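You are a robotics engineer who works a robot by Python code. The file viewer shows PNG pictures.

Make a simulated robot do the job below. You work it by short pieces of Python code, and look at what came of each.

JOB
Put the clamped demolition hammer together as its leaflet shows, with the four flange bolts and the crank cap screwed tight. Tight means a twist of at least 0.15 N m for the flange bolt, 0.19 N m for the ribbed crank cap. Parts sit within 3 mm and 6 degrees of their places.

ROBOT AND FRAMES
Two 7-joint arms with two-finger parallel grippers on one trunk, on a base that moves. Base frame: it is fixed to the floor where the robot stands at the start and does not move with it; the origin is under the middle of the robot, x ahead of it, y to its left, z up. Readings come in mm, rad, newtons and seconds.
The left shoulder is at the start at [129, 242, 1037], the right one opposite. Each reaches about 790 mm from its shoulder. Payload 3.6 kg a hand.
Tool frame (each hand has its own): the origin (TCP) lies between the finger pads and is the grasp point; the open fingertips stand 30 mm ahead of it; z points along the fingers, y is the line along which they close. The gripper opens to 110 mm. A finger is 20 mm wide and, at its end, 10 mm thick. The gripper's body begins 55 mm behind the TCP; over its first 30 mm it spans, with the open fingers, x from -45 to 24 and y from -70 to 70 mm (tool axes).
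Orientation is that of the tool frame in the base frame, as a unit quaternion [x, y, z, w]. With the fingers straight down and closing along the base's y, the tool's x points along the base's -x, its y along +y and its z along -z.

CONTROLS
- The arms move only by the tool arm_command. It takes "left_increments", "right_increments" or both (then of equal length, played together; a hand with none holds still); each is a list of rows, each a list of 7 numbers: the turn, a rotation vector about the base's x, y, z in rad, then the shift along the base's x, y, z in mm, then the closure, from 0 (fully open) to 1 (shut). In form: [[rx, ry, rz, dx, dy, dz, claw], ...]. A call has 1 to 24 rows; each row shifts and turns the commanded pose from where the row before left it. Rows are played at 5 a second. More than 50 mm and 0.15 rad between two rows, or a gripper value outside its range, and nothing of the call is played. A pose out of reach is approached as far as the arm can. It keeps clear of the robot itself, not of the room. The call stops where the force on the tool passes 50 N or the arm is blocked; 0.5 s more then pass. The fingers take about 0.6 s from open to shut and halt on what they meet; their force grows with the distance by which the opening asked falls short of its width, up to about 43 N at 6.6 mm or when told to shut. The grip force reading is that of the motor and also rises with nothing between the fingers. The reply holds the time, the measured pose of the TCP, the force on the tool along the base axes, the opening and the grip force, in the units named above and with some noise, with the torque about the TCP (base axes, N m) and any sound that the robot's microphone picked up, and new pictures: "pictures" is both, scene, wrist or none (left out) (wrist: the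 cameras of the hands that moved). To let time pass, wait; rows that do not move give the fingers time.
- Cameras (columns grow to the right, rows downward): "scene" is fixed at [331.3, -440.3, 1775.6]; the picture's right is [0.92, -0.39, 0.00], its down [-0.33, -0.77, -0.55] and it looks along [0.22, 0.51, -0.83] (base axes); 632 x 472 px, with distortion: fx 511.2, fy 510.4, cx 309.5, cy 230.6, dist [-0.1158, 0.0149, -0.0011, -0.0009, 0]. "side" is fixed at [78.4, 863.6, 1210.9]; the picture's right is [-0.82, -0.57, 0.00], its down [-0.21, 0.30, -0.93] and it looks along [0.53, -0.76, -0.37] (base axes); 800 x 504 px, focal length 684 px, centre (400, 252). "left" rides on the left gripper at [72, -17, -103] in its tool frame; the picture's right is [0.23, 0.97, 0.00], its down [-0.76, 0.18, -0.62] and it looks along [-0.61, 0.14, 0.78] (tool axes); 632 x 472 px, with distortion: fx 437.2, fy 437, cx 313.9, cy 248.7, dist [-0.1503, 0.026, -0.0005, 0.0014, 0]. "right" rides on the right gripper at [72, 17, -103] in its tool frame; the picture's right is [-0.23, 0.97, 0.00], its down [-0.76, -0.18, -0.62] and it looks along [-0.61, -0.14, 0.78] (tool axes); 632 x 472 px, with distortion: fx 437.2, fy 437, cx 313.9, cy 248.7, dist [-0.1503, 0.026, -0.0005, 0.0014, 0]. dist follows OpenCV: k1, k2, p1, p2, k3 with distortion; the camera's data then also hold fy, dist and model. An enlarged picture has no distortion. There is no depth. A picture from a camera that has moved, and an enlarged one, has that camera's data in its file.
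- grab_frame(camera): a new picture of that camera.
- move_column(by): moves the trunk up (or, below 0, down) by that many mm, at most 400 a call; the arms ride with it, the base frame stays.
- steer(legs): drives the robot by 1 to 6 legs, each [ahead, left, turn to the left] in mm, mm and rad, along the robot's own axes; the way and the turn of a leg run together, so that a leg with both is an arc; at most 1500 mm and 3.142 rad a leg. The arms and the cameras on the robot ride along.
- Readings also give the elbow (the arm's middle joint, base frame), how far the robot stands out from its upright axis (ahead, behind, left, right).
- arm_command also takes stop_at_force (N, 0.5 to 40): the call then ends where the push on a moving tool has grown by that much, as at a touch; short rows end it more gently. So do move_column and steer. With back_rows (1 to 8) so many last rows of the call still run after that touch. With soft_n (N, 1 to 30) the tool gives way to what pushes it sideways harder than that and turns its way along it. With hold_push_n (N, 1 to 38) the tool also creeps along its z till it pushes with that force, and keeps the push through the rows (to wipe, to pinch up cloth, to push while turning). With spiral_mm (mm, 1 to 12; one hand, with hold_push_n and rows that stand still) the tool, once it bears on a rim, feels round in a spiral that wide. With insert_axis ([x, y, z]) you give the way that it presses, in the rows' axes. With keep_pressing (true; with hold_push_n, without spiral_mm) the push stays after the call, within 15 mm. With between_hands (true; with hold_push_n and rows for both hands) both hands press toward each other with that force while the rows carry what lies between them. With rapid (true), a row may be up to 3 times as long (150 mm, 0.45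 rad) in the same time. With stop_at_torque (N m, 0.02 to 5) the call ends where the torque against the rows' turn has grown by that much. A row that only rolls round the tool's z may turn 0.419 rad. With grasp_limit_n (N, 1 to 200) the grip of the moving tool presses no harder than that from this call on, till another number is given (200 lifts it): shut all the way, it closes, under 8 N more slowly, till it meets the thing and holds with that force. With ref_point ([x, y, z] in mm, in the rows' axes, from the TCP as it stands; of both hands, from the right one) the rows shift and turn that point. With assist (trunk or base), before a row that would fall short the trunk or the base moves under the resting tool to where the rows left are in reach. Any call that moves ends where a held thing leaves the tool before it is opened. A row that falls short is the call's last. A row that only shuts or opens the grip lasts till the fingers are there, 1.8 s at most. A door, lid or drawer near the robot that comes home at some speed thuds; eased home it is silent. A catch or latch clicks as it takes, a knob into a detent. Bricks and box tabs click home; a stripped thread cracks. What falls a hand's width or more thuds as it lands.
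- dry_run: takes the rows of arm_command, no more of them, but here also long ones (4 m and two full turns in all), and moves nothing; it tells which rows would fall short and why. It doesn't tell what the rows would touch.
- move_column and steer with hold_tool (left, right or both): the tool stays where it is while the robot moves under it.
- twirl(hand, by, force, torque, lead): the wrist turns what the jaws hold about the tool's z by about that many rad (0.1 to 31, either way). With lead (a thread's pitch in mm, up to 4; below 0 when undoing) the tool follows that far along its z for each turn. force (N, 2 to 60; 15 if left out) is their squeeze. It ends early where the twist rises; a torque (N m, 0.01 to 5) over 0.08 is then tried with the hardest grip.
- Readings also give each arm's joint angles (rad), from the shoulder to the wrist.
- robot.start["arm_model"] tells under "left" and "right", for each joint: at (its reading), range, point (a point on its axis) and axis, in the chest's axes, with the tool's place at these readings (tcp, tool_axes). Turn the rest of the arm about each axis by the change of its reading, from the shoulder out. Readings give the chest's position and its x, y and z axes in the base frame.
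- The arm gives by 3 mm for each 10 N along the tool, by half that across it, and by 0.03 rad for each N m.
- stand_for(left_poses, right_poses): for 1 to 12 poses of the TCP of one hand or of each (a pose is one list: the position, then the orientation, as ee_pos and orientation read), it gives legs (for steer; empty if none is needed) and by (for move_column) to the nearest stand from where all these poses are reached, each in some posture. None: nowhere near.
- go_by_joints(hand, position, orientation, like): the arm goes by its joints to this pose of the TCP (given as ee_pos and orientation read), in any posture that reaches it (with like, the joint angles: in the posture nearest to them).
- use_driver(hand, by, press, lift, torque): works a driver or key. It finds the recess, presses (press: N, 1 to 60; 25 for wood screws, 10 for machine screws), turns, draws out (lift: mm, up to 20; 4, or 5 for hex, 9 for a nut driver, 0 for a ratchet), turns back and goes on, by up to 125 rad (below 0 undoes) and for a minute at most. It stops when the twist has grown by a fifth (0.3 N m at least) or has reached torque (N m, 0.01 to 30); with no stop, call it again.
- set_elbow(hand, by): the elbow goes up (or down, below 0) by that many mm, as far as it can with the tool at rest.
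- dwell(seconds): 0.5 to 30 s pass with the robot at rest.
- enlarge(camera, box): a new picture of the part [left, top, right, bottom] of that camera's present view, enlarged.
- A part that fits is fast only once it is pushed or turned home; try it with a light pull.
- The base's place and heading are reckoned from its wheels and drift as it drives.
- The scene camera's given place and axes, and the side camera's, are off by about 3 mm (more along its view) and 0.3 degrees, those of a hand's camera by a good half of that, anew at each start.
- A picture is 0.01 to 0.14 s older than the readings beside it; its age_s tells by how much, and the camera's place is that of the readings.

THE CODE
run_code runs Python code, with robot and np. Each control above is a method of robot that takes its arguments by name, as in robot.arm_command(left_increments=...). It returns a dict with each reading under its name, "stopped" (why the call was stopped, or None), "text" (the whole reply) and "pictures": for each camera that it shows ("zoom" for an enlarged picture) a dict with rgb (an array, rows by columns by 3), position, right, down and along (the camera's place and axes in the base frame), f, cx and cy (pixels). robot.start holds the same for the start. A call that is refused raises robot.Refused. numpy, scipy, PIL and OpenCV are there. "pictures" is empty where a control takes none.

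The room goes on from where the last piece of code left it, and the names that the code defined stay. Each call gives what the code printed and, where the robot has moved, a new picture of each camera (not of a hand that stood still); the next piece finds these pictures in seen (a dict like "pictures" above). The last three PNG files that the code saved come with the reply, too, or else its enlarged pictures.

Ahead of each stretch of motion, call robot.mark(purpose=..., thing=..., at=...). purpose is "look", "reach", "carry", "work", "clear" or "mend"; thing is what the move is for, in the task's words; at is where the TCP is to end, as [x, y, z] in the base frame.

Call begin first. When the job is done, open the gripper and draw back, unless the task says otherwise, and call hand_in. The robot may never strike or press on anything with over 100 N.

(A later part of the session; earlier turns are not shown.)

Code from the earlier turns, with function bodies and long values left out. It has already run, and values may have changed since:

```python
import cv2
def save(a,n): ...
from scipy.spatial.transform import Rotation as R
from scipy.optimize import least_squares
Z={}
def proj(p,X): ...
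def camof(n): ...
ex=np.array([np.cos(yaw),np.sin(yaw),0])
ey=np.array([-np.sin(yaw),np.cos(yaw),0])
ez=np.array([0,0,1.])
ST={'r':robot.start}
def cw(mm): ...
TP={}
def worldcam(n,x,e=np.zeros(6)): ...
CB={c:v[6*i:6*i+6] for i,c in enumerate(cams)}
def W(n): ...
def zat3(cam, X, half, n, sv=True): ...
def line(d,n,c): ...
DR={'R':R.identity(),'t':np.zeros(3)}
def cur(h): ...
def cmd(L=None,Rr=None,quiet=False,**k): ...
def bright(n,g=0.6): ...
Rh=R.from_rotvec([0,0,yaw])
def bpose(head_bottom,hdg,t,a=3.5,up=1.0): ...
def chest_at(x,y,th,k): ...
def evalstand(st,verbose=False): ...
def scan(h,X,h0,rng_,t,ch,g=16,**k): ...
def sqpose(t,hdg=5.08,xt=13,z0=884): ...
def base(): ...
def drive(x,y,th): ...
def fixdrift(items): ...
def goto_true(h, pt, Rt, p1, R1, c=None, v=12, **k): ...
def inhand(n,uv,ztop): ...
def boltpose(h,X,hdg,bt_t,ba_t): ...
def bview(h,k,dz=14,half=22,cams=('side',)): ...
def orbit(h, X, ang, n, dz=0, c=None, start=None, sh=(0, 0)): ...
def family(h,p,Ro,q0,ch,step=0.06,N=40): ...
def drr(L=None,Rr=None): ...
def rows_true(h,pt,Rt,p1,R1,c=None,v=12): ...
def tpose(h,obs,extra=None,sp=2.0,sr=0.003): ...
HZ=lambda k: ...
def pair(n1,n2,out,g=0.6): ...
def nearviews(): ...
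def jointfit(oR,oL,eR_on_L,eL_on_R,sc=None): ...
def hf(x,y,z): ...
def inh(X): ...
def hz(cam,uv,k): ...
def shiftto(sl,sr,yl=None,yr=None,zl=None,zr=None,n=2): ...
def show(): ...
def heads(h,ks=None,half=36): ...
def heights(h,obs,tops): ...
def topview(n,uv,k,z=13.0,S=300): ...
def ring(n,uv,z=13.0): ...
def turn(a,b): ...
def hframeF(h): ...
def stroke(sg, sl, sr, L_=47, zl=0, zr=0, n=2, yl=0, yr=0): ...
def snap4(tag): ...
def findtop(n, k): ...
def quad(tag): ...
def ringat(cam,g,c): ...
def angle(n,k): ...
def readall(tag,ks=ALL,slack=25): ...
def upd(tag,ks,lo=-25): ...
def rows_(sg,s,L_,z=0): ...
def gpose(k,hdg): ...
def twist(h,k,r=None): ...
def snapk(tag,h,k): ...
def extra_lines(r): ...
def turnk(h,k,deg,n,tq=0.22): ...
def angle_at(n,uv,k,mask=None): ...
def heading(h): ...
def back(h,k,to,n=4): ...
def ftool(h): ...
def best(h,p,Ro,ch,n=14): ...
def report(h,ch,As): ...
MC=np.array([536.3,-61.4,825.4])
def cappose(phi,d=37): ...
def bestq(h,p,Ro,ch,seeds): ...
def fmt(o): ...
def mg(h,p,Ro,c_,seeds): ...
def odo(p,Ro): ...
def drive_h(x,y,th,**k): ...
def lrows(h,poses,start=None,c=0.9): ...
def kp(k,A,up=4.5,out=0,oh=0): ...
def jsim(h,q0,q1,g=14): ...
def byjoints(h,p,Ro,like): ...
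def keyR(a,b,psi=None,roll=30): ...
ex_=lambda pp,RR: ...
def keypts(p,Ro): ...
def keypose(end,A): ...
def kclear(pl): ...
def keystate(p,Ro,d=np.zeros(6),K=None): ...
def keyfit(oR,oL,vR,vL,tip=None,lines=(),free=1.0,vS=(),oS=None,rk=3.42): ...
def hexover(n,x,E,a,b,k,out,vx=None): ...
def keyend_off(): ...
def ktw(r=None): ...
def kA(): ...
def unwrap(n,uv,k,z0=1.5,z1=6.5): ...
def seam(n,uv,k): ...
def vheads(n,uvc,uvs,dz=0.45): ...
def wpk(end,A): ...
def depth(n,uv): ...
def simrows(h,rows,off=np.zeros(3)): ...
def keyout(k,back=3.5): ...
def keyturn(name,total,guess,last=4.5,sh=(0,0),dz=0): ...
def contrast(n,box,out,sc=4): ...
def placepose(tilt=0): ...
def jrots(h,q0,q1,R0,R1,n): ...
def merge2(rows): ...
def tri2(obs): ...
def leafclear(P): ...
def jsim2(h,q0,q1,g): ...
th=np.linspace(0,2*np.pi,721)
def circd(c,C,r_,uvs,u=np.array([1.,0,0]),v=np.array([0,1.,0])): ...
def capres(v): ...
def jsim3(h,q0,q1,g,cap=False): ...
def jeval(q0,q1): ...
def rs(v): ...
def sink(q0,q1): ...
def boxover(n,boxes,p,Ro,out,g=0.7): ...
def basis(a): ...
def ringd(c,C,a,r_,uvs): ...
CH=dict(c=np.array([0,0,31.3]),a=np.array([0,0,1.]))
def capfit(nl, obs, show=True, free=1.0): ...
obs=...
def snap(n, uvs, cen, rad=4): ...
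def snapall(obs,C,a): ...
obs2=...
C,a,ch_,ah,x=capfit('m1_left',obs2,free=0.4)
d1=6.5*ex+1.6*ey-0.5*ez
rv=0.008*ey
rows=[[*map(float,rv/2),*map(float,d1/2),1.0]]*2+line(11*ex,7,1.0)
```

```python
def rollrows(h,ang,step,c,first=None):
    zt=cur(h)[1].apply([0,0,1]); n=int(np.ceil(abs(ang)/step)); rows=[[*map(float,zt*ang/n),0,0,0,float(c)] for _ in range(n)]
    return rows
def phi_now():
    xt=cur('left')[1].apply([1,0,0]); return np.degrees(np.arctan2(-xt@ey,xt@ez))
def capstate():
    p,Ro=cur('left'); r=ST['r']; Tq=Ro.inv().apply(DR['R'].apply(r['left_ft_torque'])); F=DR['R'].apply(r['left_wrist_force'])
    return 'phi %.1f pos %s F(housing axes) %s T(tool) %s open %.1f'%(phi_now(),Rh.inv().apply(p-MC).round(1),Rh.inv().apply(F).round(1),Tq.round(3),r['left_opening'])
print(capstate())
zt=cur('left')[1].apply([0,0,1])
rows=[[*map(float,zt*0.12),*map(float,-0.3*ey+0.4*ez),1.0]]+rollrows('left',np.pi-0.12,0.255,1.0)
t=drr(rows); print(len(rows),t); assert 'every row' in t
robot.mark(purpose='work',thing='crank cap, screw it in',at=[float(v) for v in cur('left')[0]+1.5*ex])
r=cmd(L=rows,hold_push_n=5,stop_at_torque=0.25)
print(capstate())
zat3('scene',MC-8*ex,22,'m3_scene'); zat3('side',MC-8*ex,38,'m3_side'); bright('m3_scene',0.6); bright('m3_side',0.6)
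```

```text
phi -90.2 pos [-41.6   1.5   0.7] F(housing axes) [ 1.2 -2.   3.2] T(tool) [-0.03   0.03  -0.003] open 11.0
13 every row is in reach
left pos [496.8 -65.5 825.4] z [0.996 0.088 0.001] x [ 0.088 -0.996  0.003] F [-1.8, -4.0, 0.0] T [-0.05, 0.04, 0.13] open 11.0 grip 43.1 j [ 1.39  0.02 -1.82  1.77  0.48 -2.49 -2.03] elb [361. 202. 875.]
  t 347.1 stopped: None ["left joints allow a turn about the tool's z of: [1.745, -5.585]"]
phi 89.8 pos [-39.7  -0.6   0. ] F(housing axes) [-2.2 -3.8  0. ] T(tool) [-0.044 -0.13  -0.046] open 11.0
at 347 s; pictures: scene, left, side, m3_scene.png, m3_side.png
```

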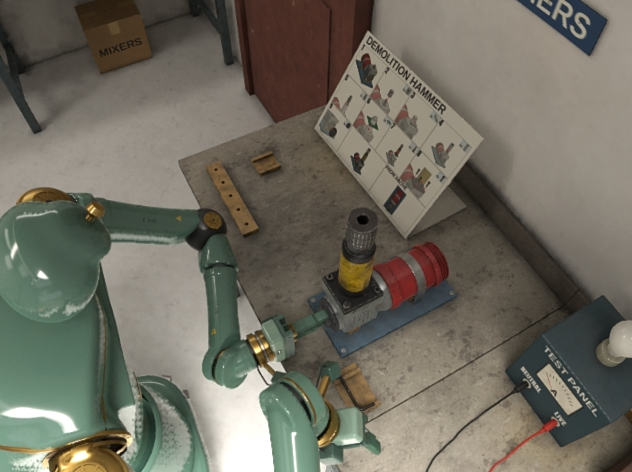

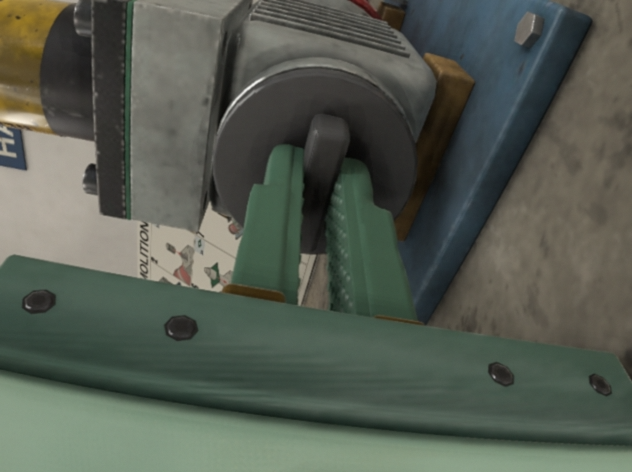

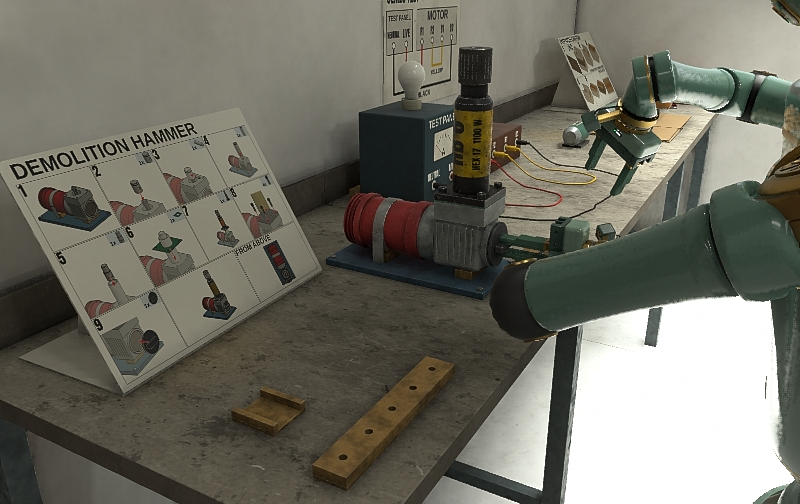

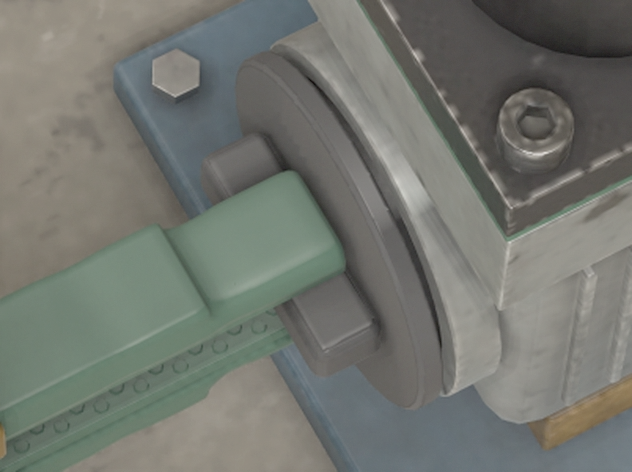

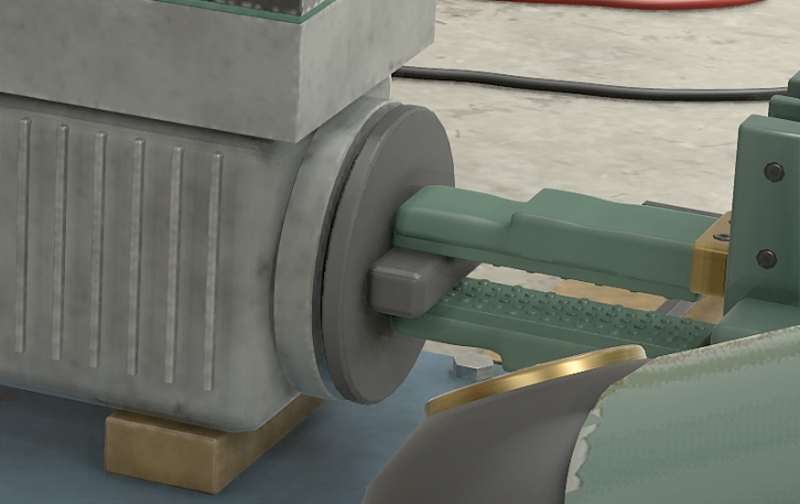

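```python
r=cmd(L=[[0,0,0,*map(float,-1.1*ex-0.2*ey),1.0]]*2)
print(capstate())
zat3('side',MC-8*ex,38,'m4_side'); bright('m4_side',0.6)
def capshift(n1,n2,pts=((452,150),(455,180),(405,380),(420,358),(440,122))):
    a_=np.array(snap(n1,pts,ringpx(n1),7)); b_=np.array(snap(n2,pts,ringpx(n2),7)); return (b_-a_).round(1).tolist()
def ringpx(n): return proj(W(n),MC-7*ex+36*(np.cos(th)[:,None]*ey+np.sin(th)[:,None]*ez))
print(capshift('m2_side','m3_side'),capshift('m3_side','m4_side'), proj(W('m3_side'),MC+ex)-proj(W('m3_side'),MC))
```

```text
left pos [496.8 -65.6 825.4] z [0.996 0.089 0.004] x [ 0.089 -0.996  0.004] F [1.4, -0.4, 2.4] T [0.0, 0.11, -0.03] open 11.0 grip 42.9 j [ 1.39  0.02 -1.82  1.77  0.48 -2.49 -2.03] elb [361. 202. 875.]
  t 347.5 stopped: None ["left joints allow a turn about the tool's z of: [1.745, -5.585]"]
phi 89.8 pos [-39.8  -0.7   0. ] F(housing axes) [ 1.4 -0.5  2.4] T(tool) [-0.11   0.03   0.011] open 11.0
[[-2.9, 0.6], [-3.0, 0.1], [-2.2, -1.6], [-2.9, -1.5], [-1.7, 1.1]] [[0.0, 0.0], [0.0, 0.0], [0.0, 0.0], [0.0, 0.0], [0.0, 0.0]] [-3.863 -0.72 ]
at 348 s; pictures: scene, side, m4_side.png
```

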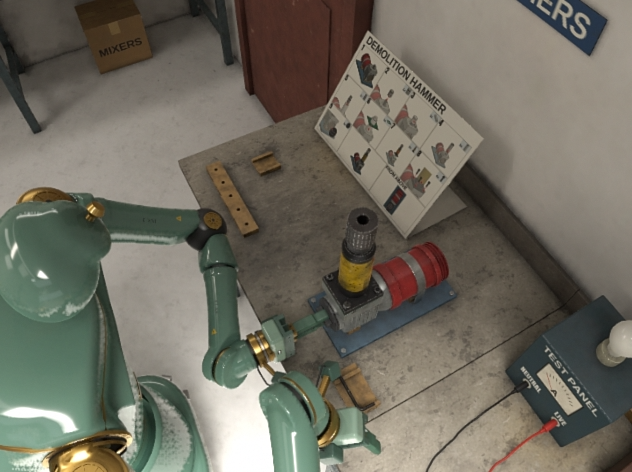

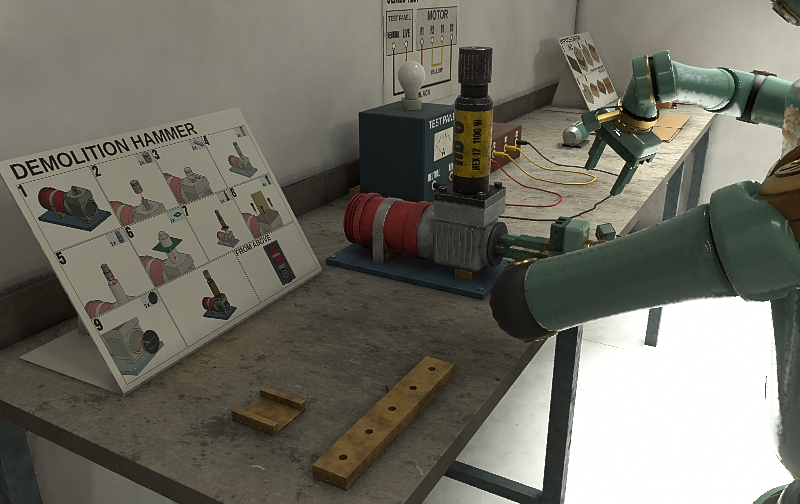

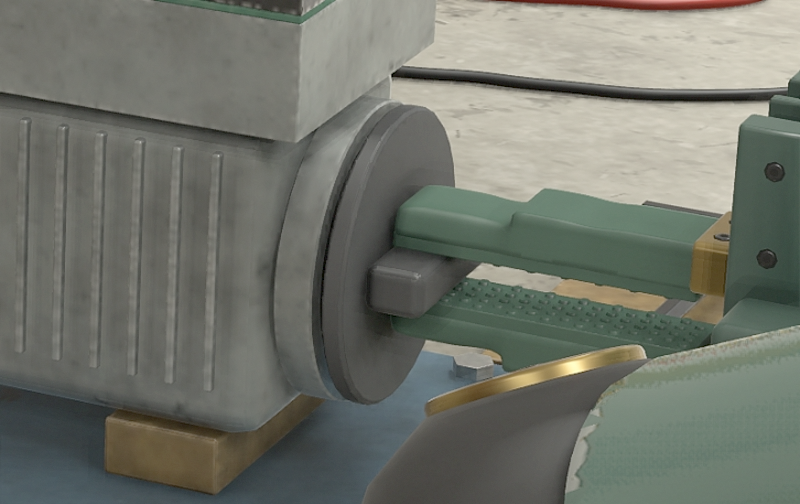

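```python
def regrip(back=np.pi,adv=0.0,lim=22):
    zt=cur('left')[1].apply([0,0,1]); co=cw(57)
    rows=[[0,0,0,0,0,0,co]]
    n=int(np.ceil((back-0.12)/0.41)); rr=[[*map(float,-zt*(back-0.12)/n),0,0,0,co] for _ in range(n)]
    rows+=rr+[[*map(float,-zt*0.12),*map(float,adv*ex),cw(24)],[0,0,0,0,0,0,1.0]]
    t=drr(rows); assert 'every row' in t,t
    robot.mark(purpose='reach',thing='crank cap rib, for the next half turn',at=[float(v) for v in cur('left')[0]])
    return cmd(L=rows,grasp_limit_n=lim)
r=regrip(adv=0.8)
print(capstate())
zat3('scene',MC-8*ex,14,'m5_scene'); zat3('side',MC-8*ex,38,'m5_side'); bright('m5_scene',0.6); bright('m5_side',0.6)
print(capshift('m4_side','m5_side'))
```

```text
left pos [497.1 -64.  826.1] z [0.996 0.093 0.004] x [-0.093  0.996 -0.004] F [1.0, -1.7, 2.2] T [0.03, -0.03, 0.14] open 11.0 grip 20.0 j [ 0.83  0.   -1.28  1.76 -0.47 -1.82  0.27] elb [252. 195. 764.]
  t 352.0 stopped: None ["left joints allow a turn about the tool's z of: [4.887, -2.443]"]
phi -90.2 pos [-39.3   0.9   0.7] F(housing axes) [ 0.8 -1.8  2.2] T(tool) [-0.033  0.14   0.027] open 11.0
[[0.0, 0.0], [0.0, 0.0], [0.2, 0.1], [0.2, 0.1], [0.0, 0.0]]
at 352 s; pictures: scene, left, side, m5_scene.png, m5_side.png
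```

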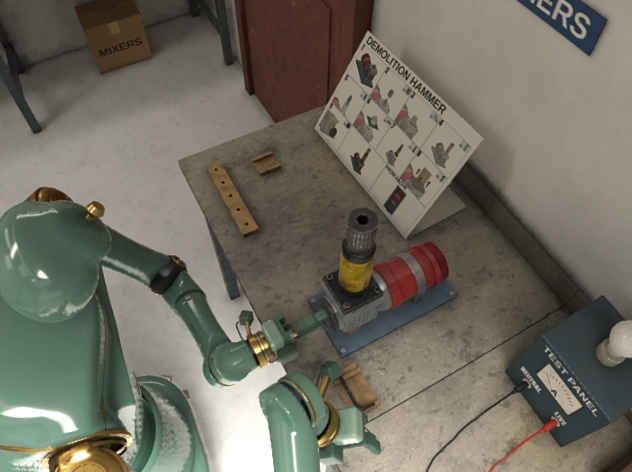

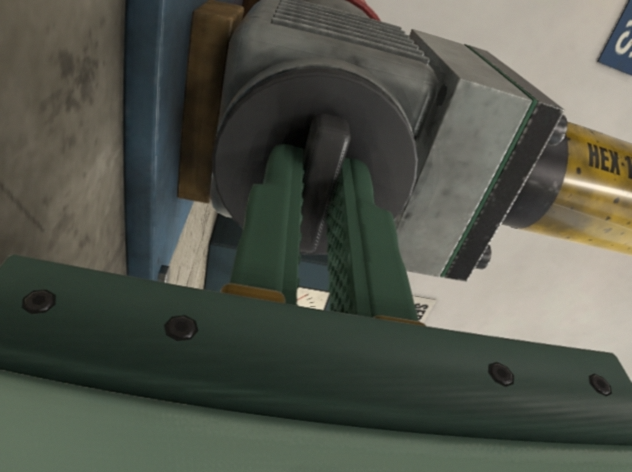

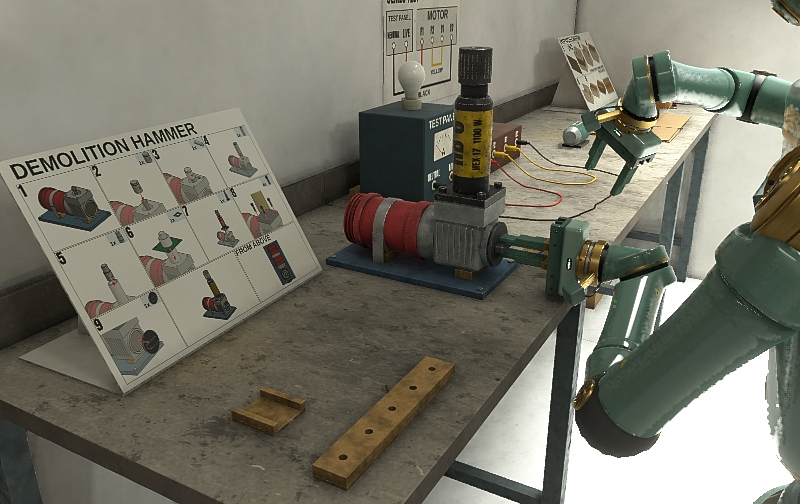

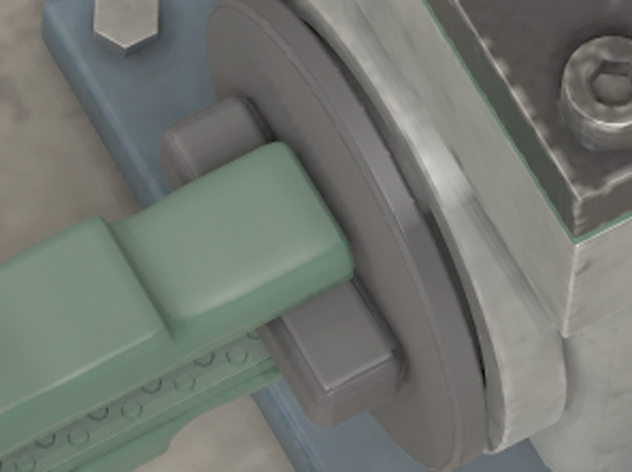

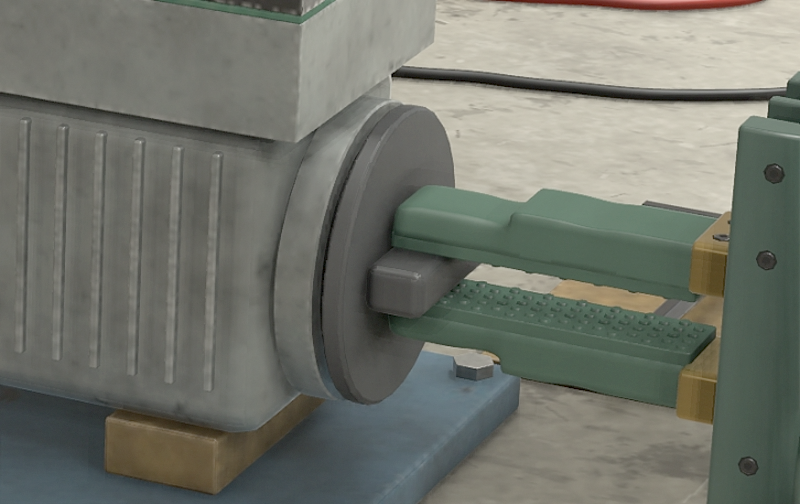

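```python
def stroke(ang=np.pi,step=0.265,tq=0.2,push=4):
    rows=rollrows('left',ang,step,1.0); t=drr(rows); assert 'every row' in t,t
    robot.mark(purpose='work',thing='crank cap, screw it in',at=[float(v) for v in cur('left')[0]+0.75*ex])
    return cmd(L=rows,hold_push_n=push,stop_at_torque=tq)
r=stroke(); print(capstate())
zat3('scene',MC-8*ex,14,'m6_scene'); zat3('side',MC-8*ex,38,'m6_side'); bright('m6_scene',0.6); bright('m6_side',0.6)
print(capshift('m5_side','m6_side'))
```

```text
left pos [497.9 -65.  826. ] z [0.996 0.089 0.004] x [ 0.089 -0.996  0.   ] F [-3.7, -1.2, 1.8] T [-0.07, -0.1, 0.0] open 11.0 grip 18.7 j [ 1.31  0.04 -1.74  1.76  0.32 -2.4  -2.18] elb [346. 205. 856.]
  t 354.9 stopped: None ["left joints allow a turn about the tool's z of: [1.745, -5.061]"]
phi 90.0 pos [-38.6  -0.2   0.6] F(housing axes) [-3.8 -0.8  1.8] T(tool) [ 0.093 -0.    -0.079] open 11.0
[[-2.7, 0.5], [-3.0, 0.1], [-2.2, -1.6], [-2.7, -1.3], [-1.9, 1.2]]
at 355 s; pictures: scene, left, side, m6_scene.png, m6_side.png
```

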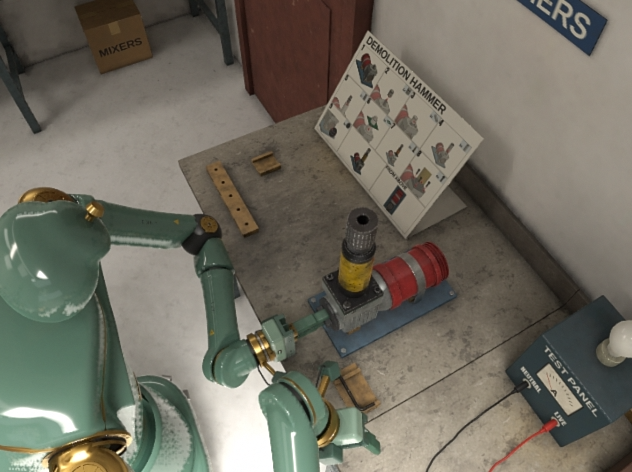

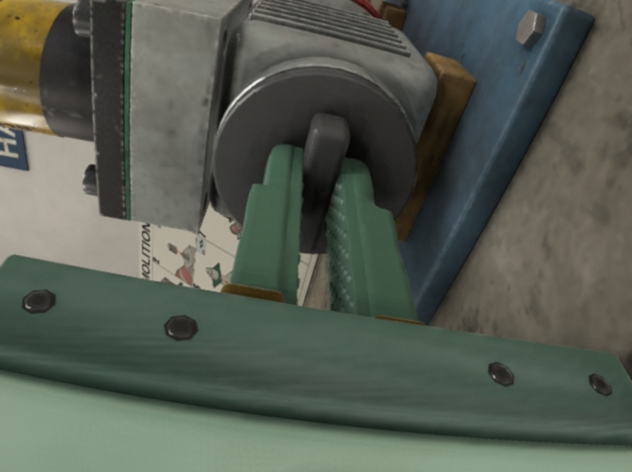

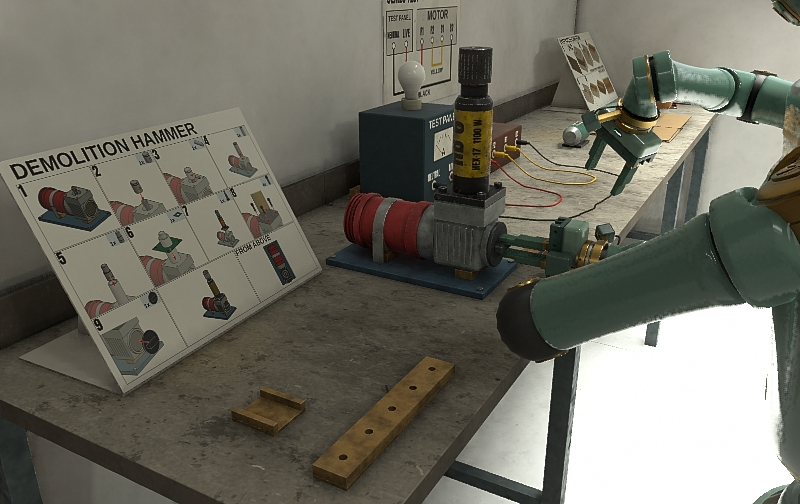

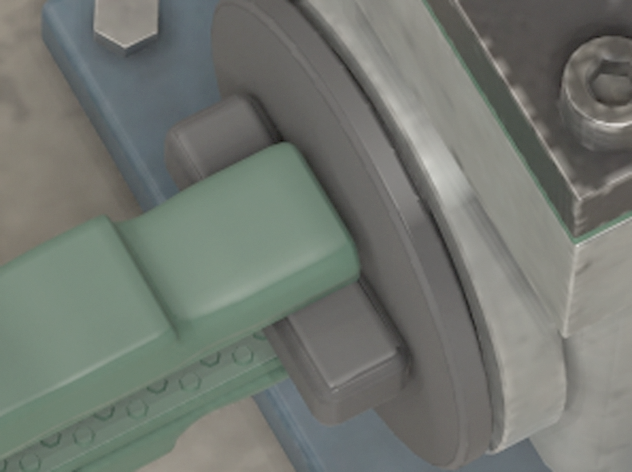

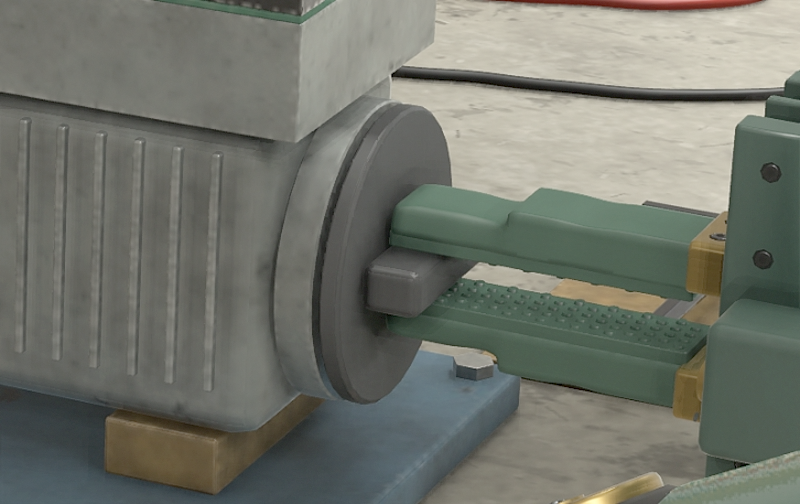

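```python
r=regrip(adv=-0.9); print(capstate())
assert r['stopped'] is None and 10<r['left_opening']<12
r=stroke(step=0.225); print(capstate())
zat3('scene',MC-8*ex,14,'m7_scene'); zat3('side',MC-8*ex,38,'m7_side'); bright('m7_scene',0.6); bright('m7_side',0.6)
print(capshift('m6_side','m7_side'))
```

```text
left pos [499.  -63.1 826. ] z [0.996 0.085 0.002] x [-0.085  0.996 -0.002] F [-1.0, 0.6, -0.2] T [-0.04, -0.04, 0.02] open 11.0 grip 20.1 j [ 0.76 -0.02 -1.21  1.77 -0.56 -1.71  0.18] elb [229. 188. 752.]
  t 360.2 stopped: None ["left joints allow a turn about the tool's z of: [4.887, -1.92]"]
phi -90.1 pos [-37.3   1.6   0.6] F(housing axes) [-0.9  0.7 -0.2] T(tool) [-0.036  0.02  -0.044] open 11.0
left pos [498.5 -64.3 825.2] z [ 0.996  0.085 -0.002] x [ 0.085 -0.996  0.002] F [-2.9, -1.3, 1.0] T [-0.05, -0.11, -0.01] open 10.9 grip 19.8 j [ 1.24  0.04 -1.67  1.76  0.19 -2.31 -2.31] elb [338. 208. 842.]
  t 363.4 stopped: None ["left joints allow a turn about the tool's z of: [1.745, -4.712]"]
phi 89.9 pos [-37.9   0.5  -0.2] F(housing axes) [-3. -1.  1.] T(tool) [ 0.105  0.01  -0.06 ] open 10.9
[[0.0, 0.0], [0.0, 0.0], [0.0, 0.0], [0.0, 0.0], [-0.2, 0.1]]
at 363 s; pictures: scene, side, m7_scene.png, m7_side.png
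```

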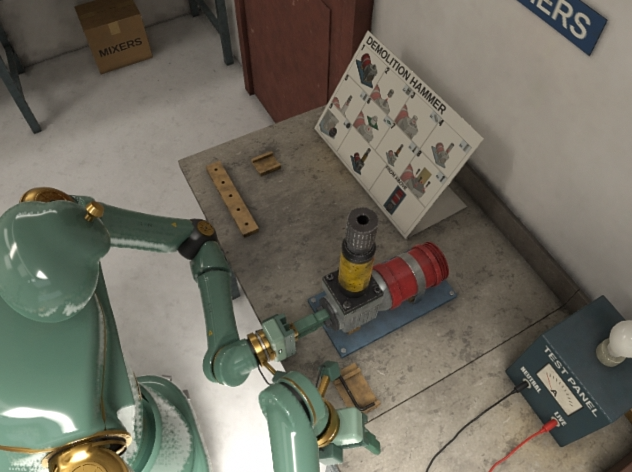

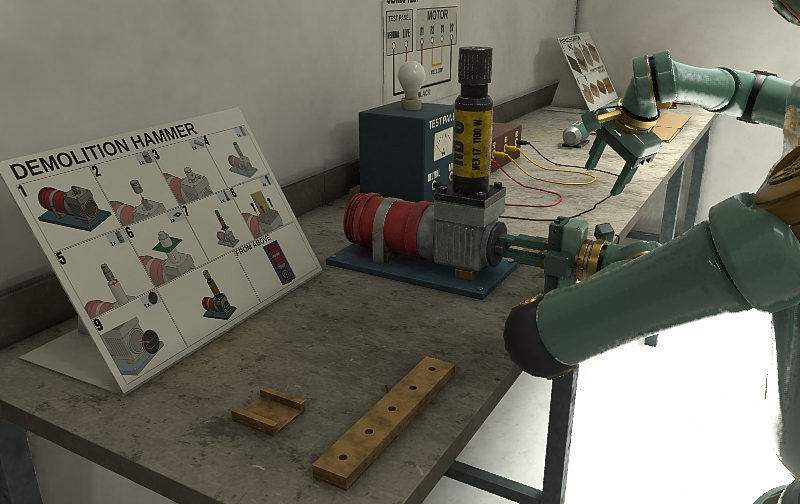

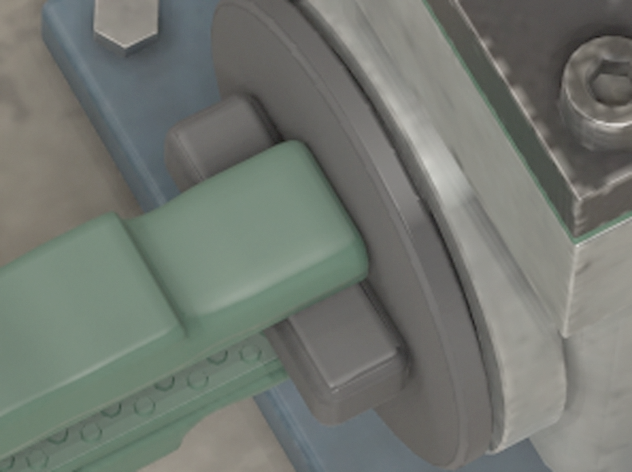

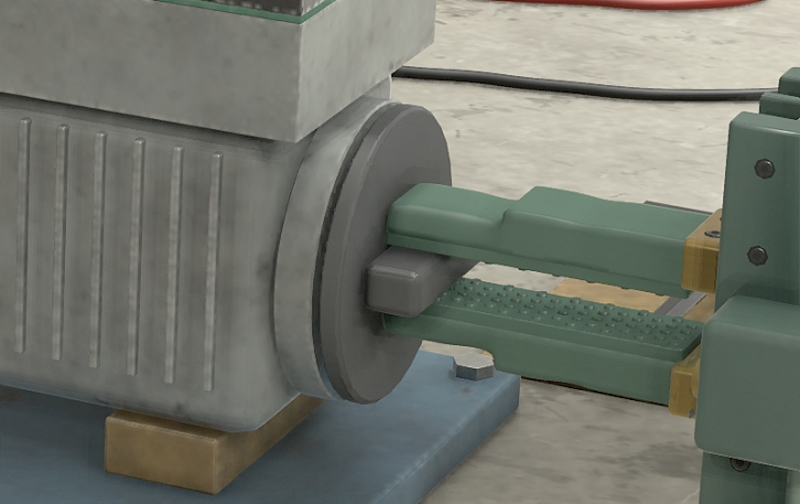

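```python
def regrip(back=np.pi,out=4.0,adv=1.2,lim=22):
    zt=cur('left')[1].apply([0,0,1]); co=cw(58)
    rows=[[0,0,0,*map(float,-1.2*ex),1.0],[0,0,0,0,0,0,co],[*map(float,-zt*0.1),*map(float,-(out-1.2)*ex),co]]
    n=int(np.ceil((back-0.22)/0.41)); rr=[[*map(float,-zt*(back-0.22)/n),0,0,0,co] for _ in range(n)]
    rows+=rr+[[*map(float,-zt*0.12),*map(float,adv*ex),cw(24)],[0,0,0,0,0,0,1.0]]
    t=drr(rows); assert 'every row' in t,t
    robot.mark(purpose='reach',thing='crank cap rib, for the next half turn',at=[float(v) for v in cur('left')[0]])
    return cmd(L=rows,grasp_limit_n=lim)
r=regrip(); print(capstate())
zat3('scene',MC-8*ex,14,'m8_scene'); zat3('side',MC-8*ex,38,'m8_side'); bright('m8_scene',0.6); bright('m8_side',0.6)
print(capshift('m7_side','m8_side'))
```

```text
left pos [498.2 -63.6 826.4] z [ 0.997  0.083 -0.004] x [-0.083  0.997 -0.006] F [1.4, -0.2, 2.0] T [0.0, 0.02, 0.05] open 11.1 grip 14.1 j [ 0.69 -0.04 -1.15  1.78 -0.65 -1.61  0.1 ] elb [211. 180. 746.]
  t 368.1 stopped: None ["left joints allow a turn about the tool's z of: [4.887, -1.396]"]
phi -90.3 pos [-38.2   1.2   1. ] F(housing axes) [ 1.4 -0.3  2. ] T(tool) [0.02  0.05  0.002] open 11.1
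[[0.2, -0.0], [0.0, 0.0], [0.0, 0.0], [0.0, 0.0], [0.2, -0.1]]
at 368 s; pictures: scene, left, side, m8_scene.png, m8_side.png
```

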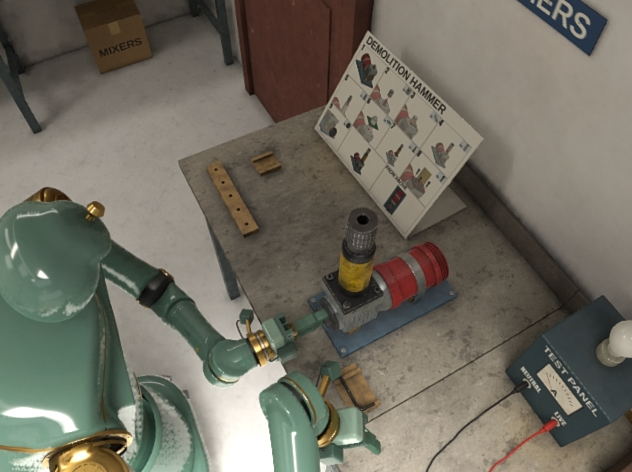

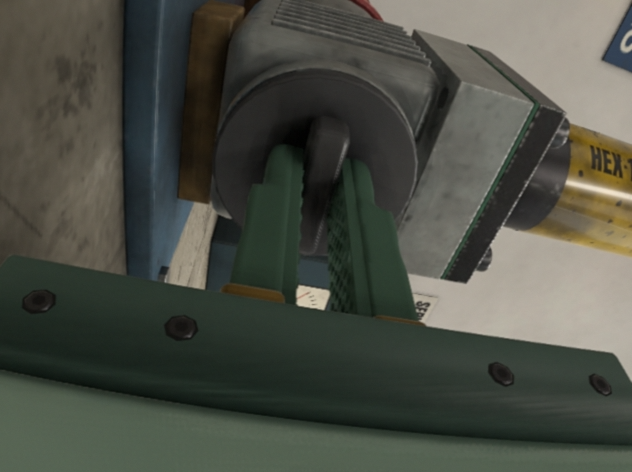

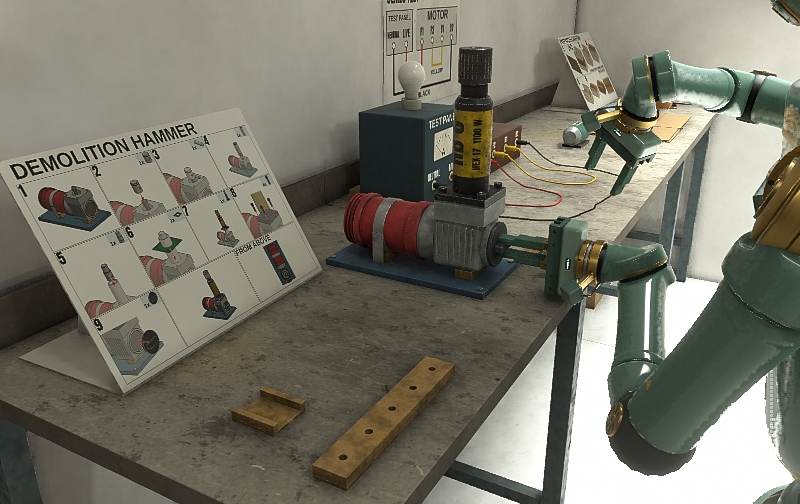

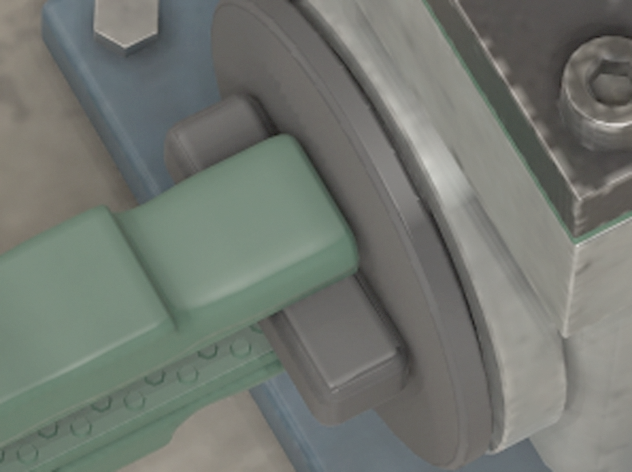

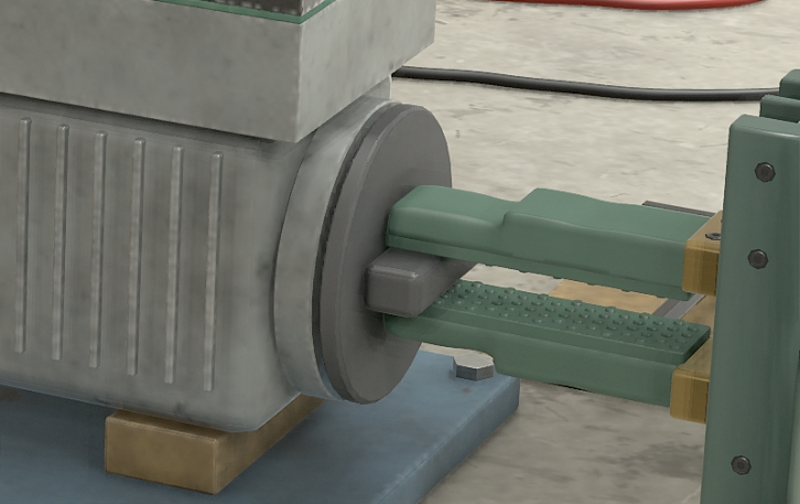

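```python
r=stroke(step=0.225,push=3); print(capstate())
zat3('scene',MC-8*ex,14,'m9_scene'); zat3('side',MC-8*ex,38,'m9_side'); bright('m9_scene',0.6); bright('m9_side',0.6)
print(capshift('m8_side','m9_side'))
```

```text
left pos [499.3 -65.  826.4] z [ 0.997  0.079 -0.006] x [ 0.079 -0.997 -0.004] F [-2.2, -5.1, 1.4] T [0.0, -0.13, -0.02] open 11.0 grip 19.5 j [ 1.18  0.05 -1.6   1.77  0.06 -2.22 -2.43] elb [324. 212. 826.]
  t 371.4 stopped: None ["left joints allow a turn about the tool's z of: [1.745, -4.189]"]
phi 90.2 pos [-37.2  -0.3   1. ] F(housing axes) [-2.7 -4.9  1.4] T(tool) [ 0.13   0.02  -0.011] open 11.0
[[-2.7, 0.5], [-2.7, 0.1], [-2.0, -1.5], [-1.1, -0.6], [-1.9, 1.2]]
at 371 s; pictures: scene, left, side, m9_scene.png, m9_side.png
```

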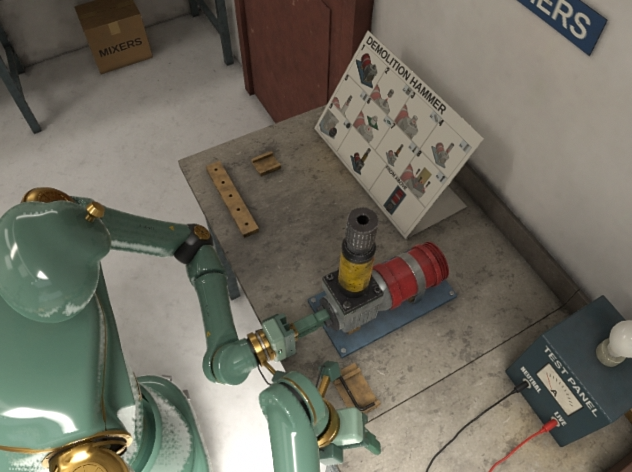

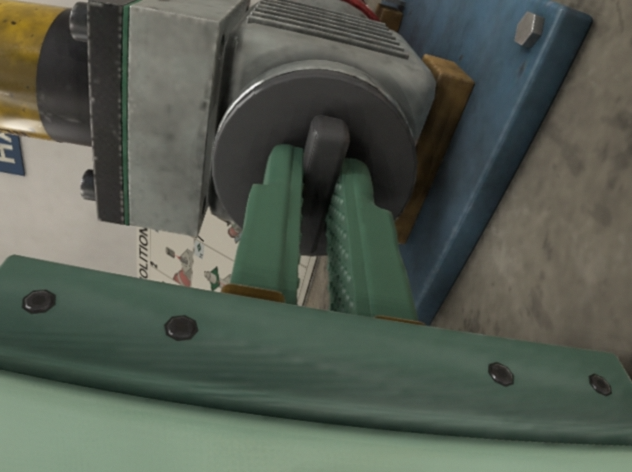

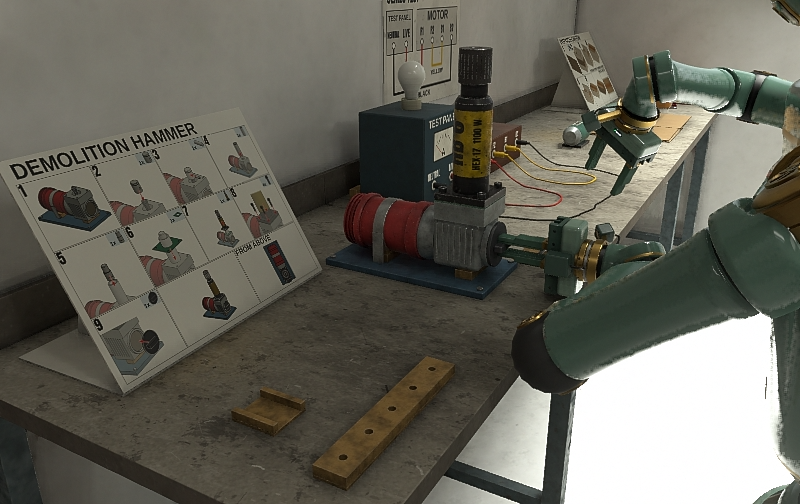

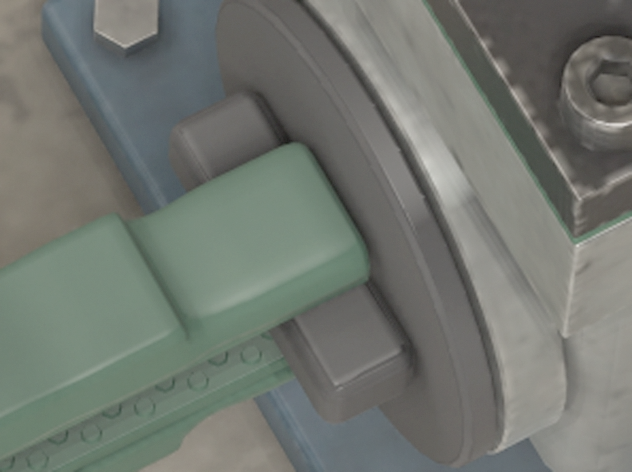

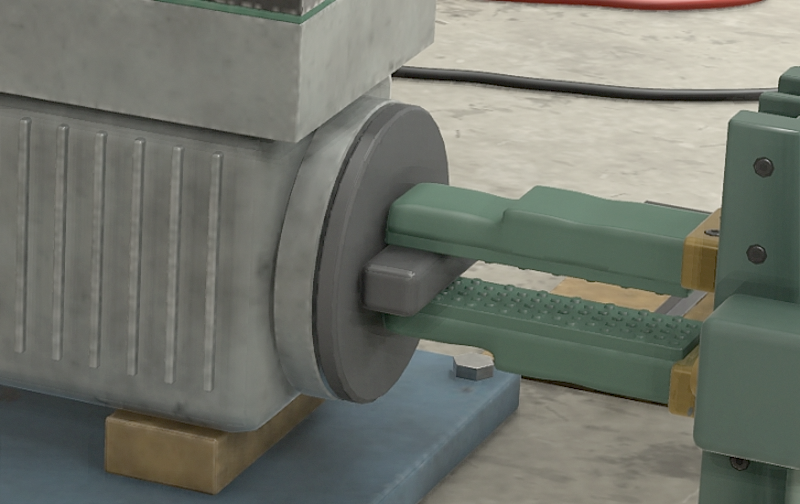

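```python
def regrip(back=np.pi,out=4.5,adv=1.2,lim=22,side=np.zeros(3)):
    zt=cur('left')[1].apply([0,0,1]); co=cw(58); fix=np.cross(zt,ex)
    rows=[[0,0,0,*map(float,-1.2*ex),1.0],[0,0,0,0,0,0,co],[*map(float,-zt*0.1+fix),*map(float,-(out-1.2)*ex+side),co]]
    n=int(np.ceil((back-0.22)/0.41)); rr=[[*map(float,-ex*(back-0.22)/n),0,0,0,co] for _ in range(n)]
    rows+=rr+[[*map(float,-ex*0.12),*map(float,adv*ex),cw(24)],[0,0,0,0,0,0,1.0]]
    t=drr(rows); assert 'every row' in t,t
    robot.mark(purpose='reach',thing='crank cap rib, for the next half turn',at=[float(v) for v in cur('left')[0]])
    return cmd(L=rows,grasp_limit_n=lim)
r=regrip(side=-0.5*ey+0.1*ez,lim=26); print(capstate())
zat3('side',MC-8*ex,38,'m10_side'); bright('m10_side',0.6)
print(capshift('m9_side','m10_side'))
```

```text
left pos [497.2 -64.8 826.4] z [0.996 0.088 0.001] x [-0.088  0.996 -0.007] F [-1.1, 0.0, 1.1] T [0.03, -0.01, 0.01] open 10.9 grip 25.1 j [ 0.63 -0.07 -1.1   1.77 -0.74 -1.54  0.04] elb [193. 173. 742.]
  t 376.0 stopped: None ["left joints allow a turn about the tool's z of: [4.887, -1.047]"]
phi -90.4 pos [-39.3   0.1   1. ] F(housing axes) [-1.1  0.1  1.1] T(tool) [-0.013  0.01   0.029] open 10.9
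[[0.0, 0.0], [0.0, 0.0], [-0.2, -0.1], [0.0, 0.0], [0.0, 0.0]]
at 376 s; pictures: scene, left, side, m10_side.png
```

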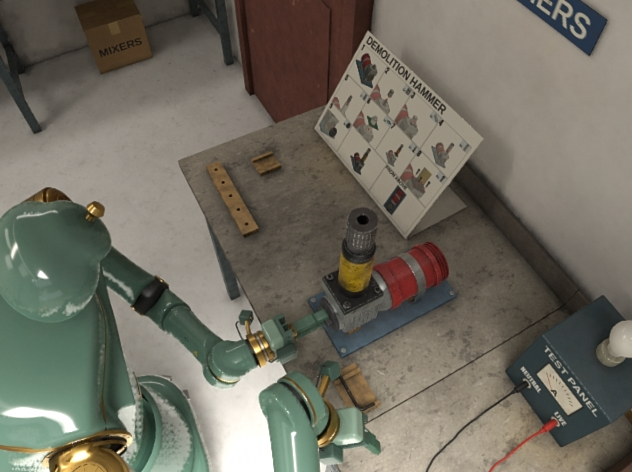

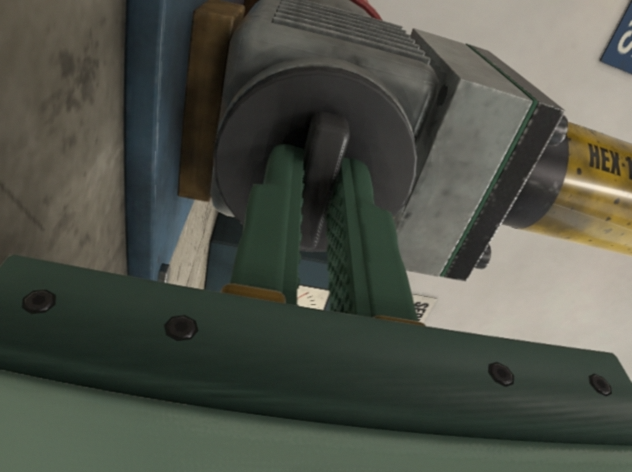

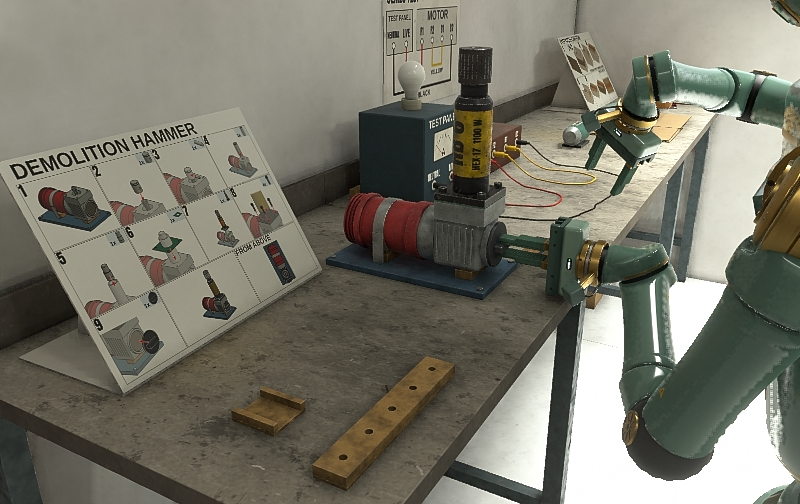

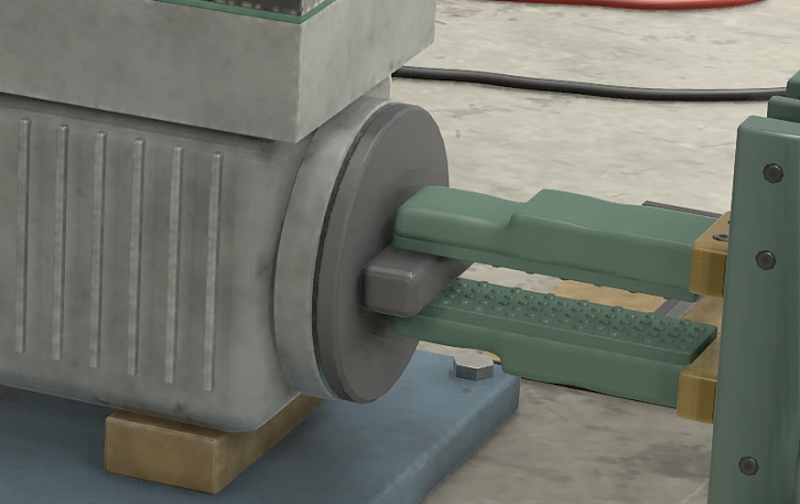

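```python
r=stroke(ang=np.radians(204),step=0.16,tq=0.22,push=3); print(capstate())
zat3('scene',MC-8*ex,14,'m11_scene'); zat3('side',MC-8*ex,38,'m11_side'); bright('m11_scene',0.6); bright('m11_side',0.6)
print(capshift('m10_side','m11_side'))
```

```text
left pos [497.4 -64.3 826. ] z [0.996 0.087 0.002] x [ 0.085 -0.98   0.183] F [-1.7, -0.3, 3.6] T [0.3, 0.01, 0.0] open 10.9 grip 25.2 j [ 1.07  0.05 -1.51  1.77 -0.11 -2.11 -2.39] elb [303. 210. 803.]
  t 380.6 stopped: stopped in row 21 (left hand): the torque grew by the amount asked; the commanded pose is now the measured one ["left joints allow a turn about the tool's z of: [1.92, -3.665]"]
phi 79.5 pos [-39.    0.6   0.6] F(housing axes) [-1.7 -0.1  3.6] T(tool) [0.018 0.004 0.3  ] open 10.9
[[-0.2, 0.0], [-0.2, 0.0], [-0.4, -0.3], [12.5, 6.3], [-1.9, 1.2]]
at 381 s; pictures: scene, left, side, m11_scene.png, m11_side.png
```

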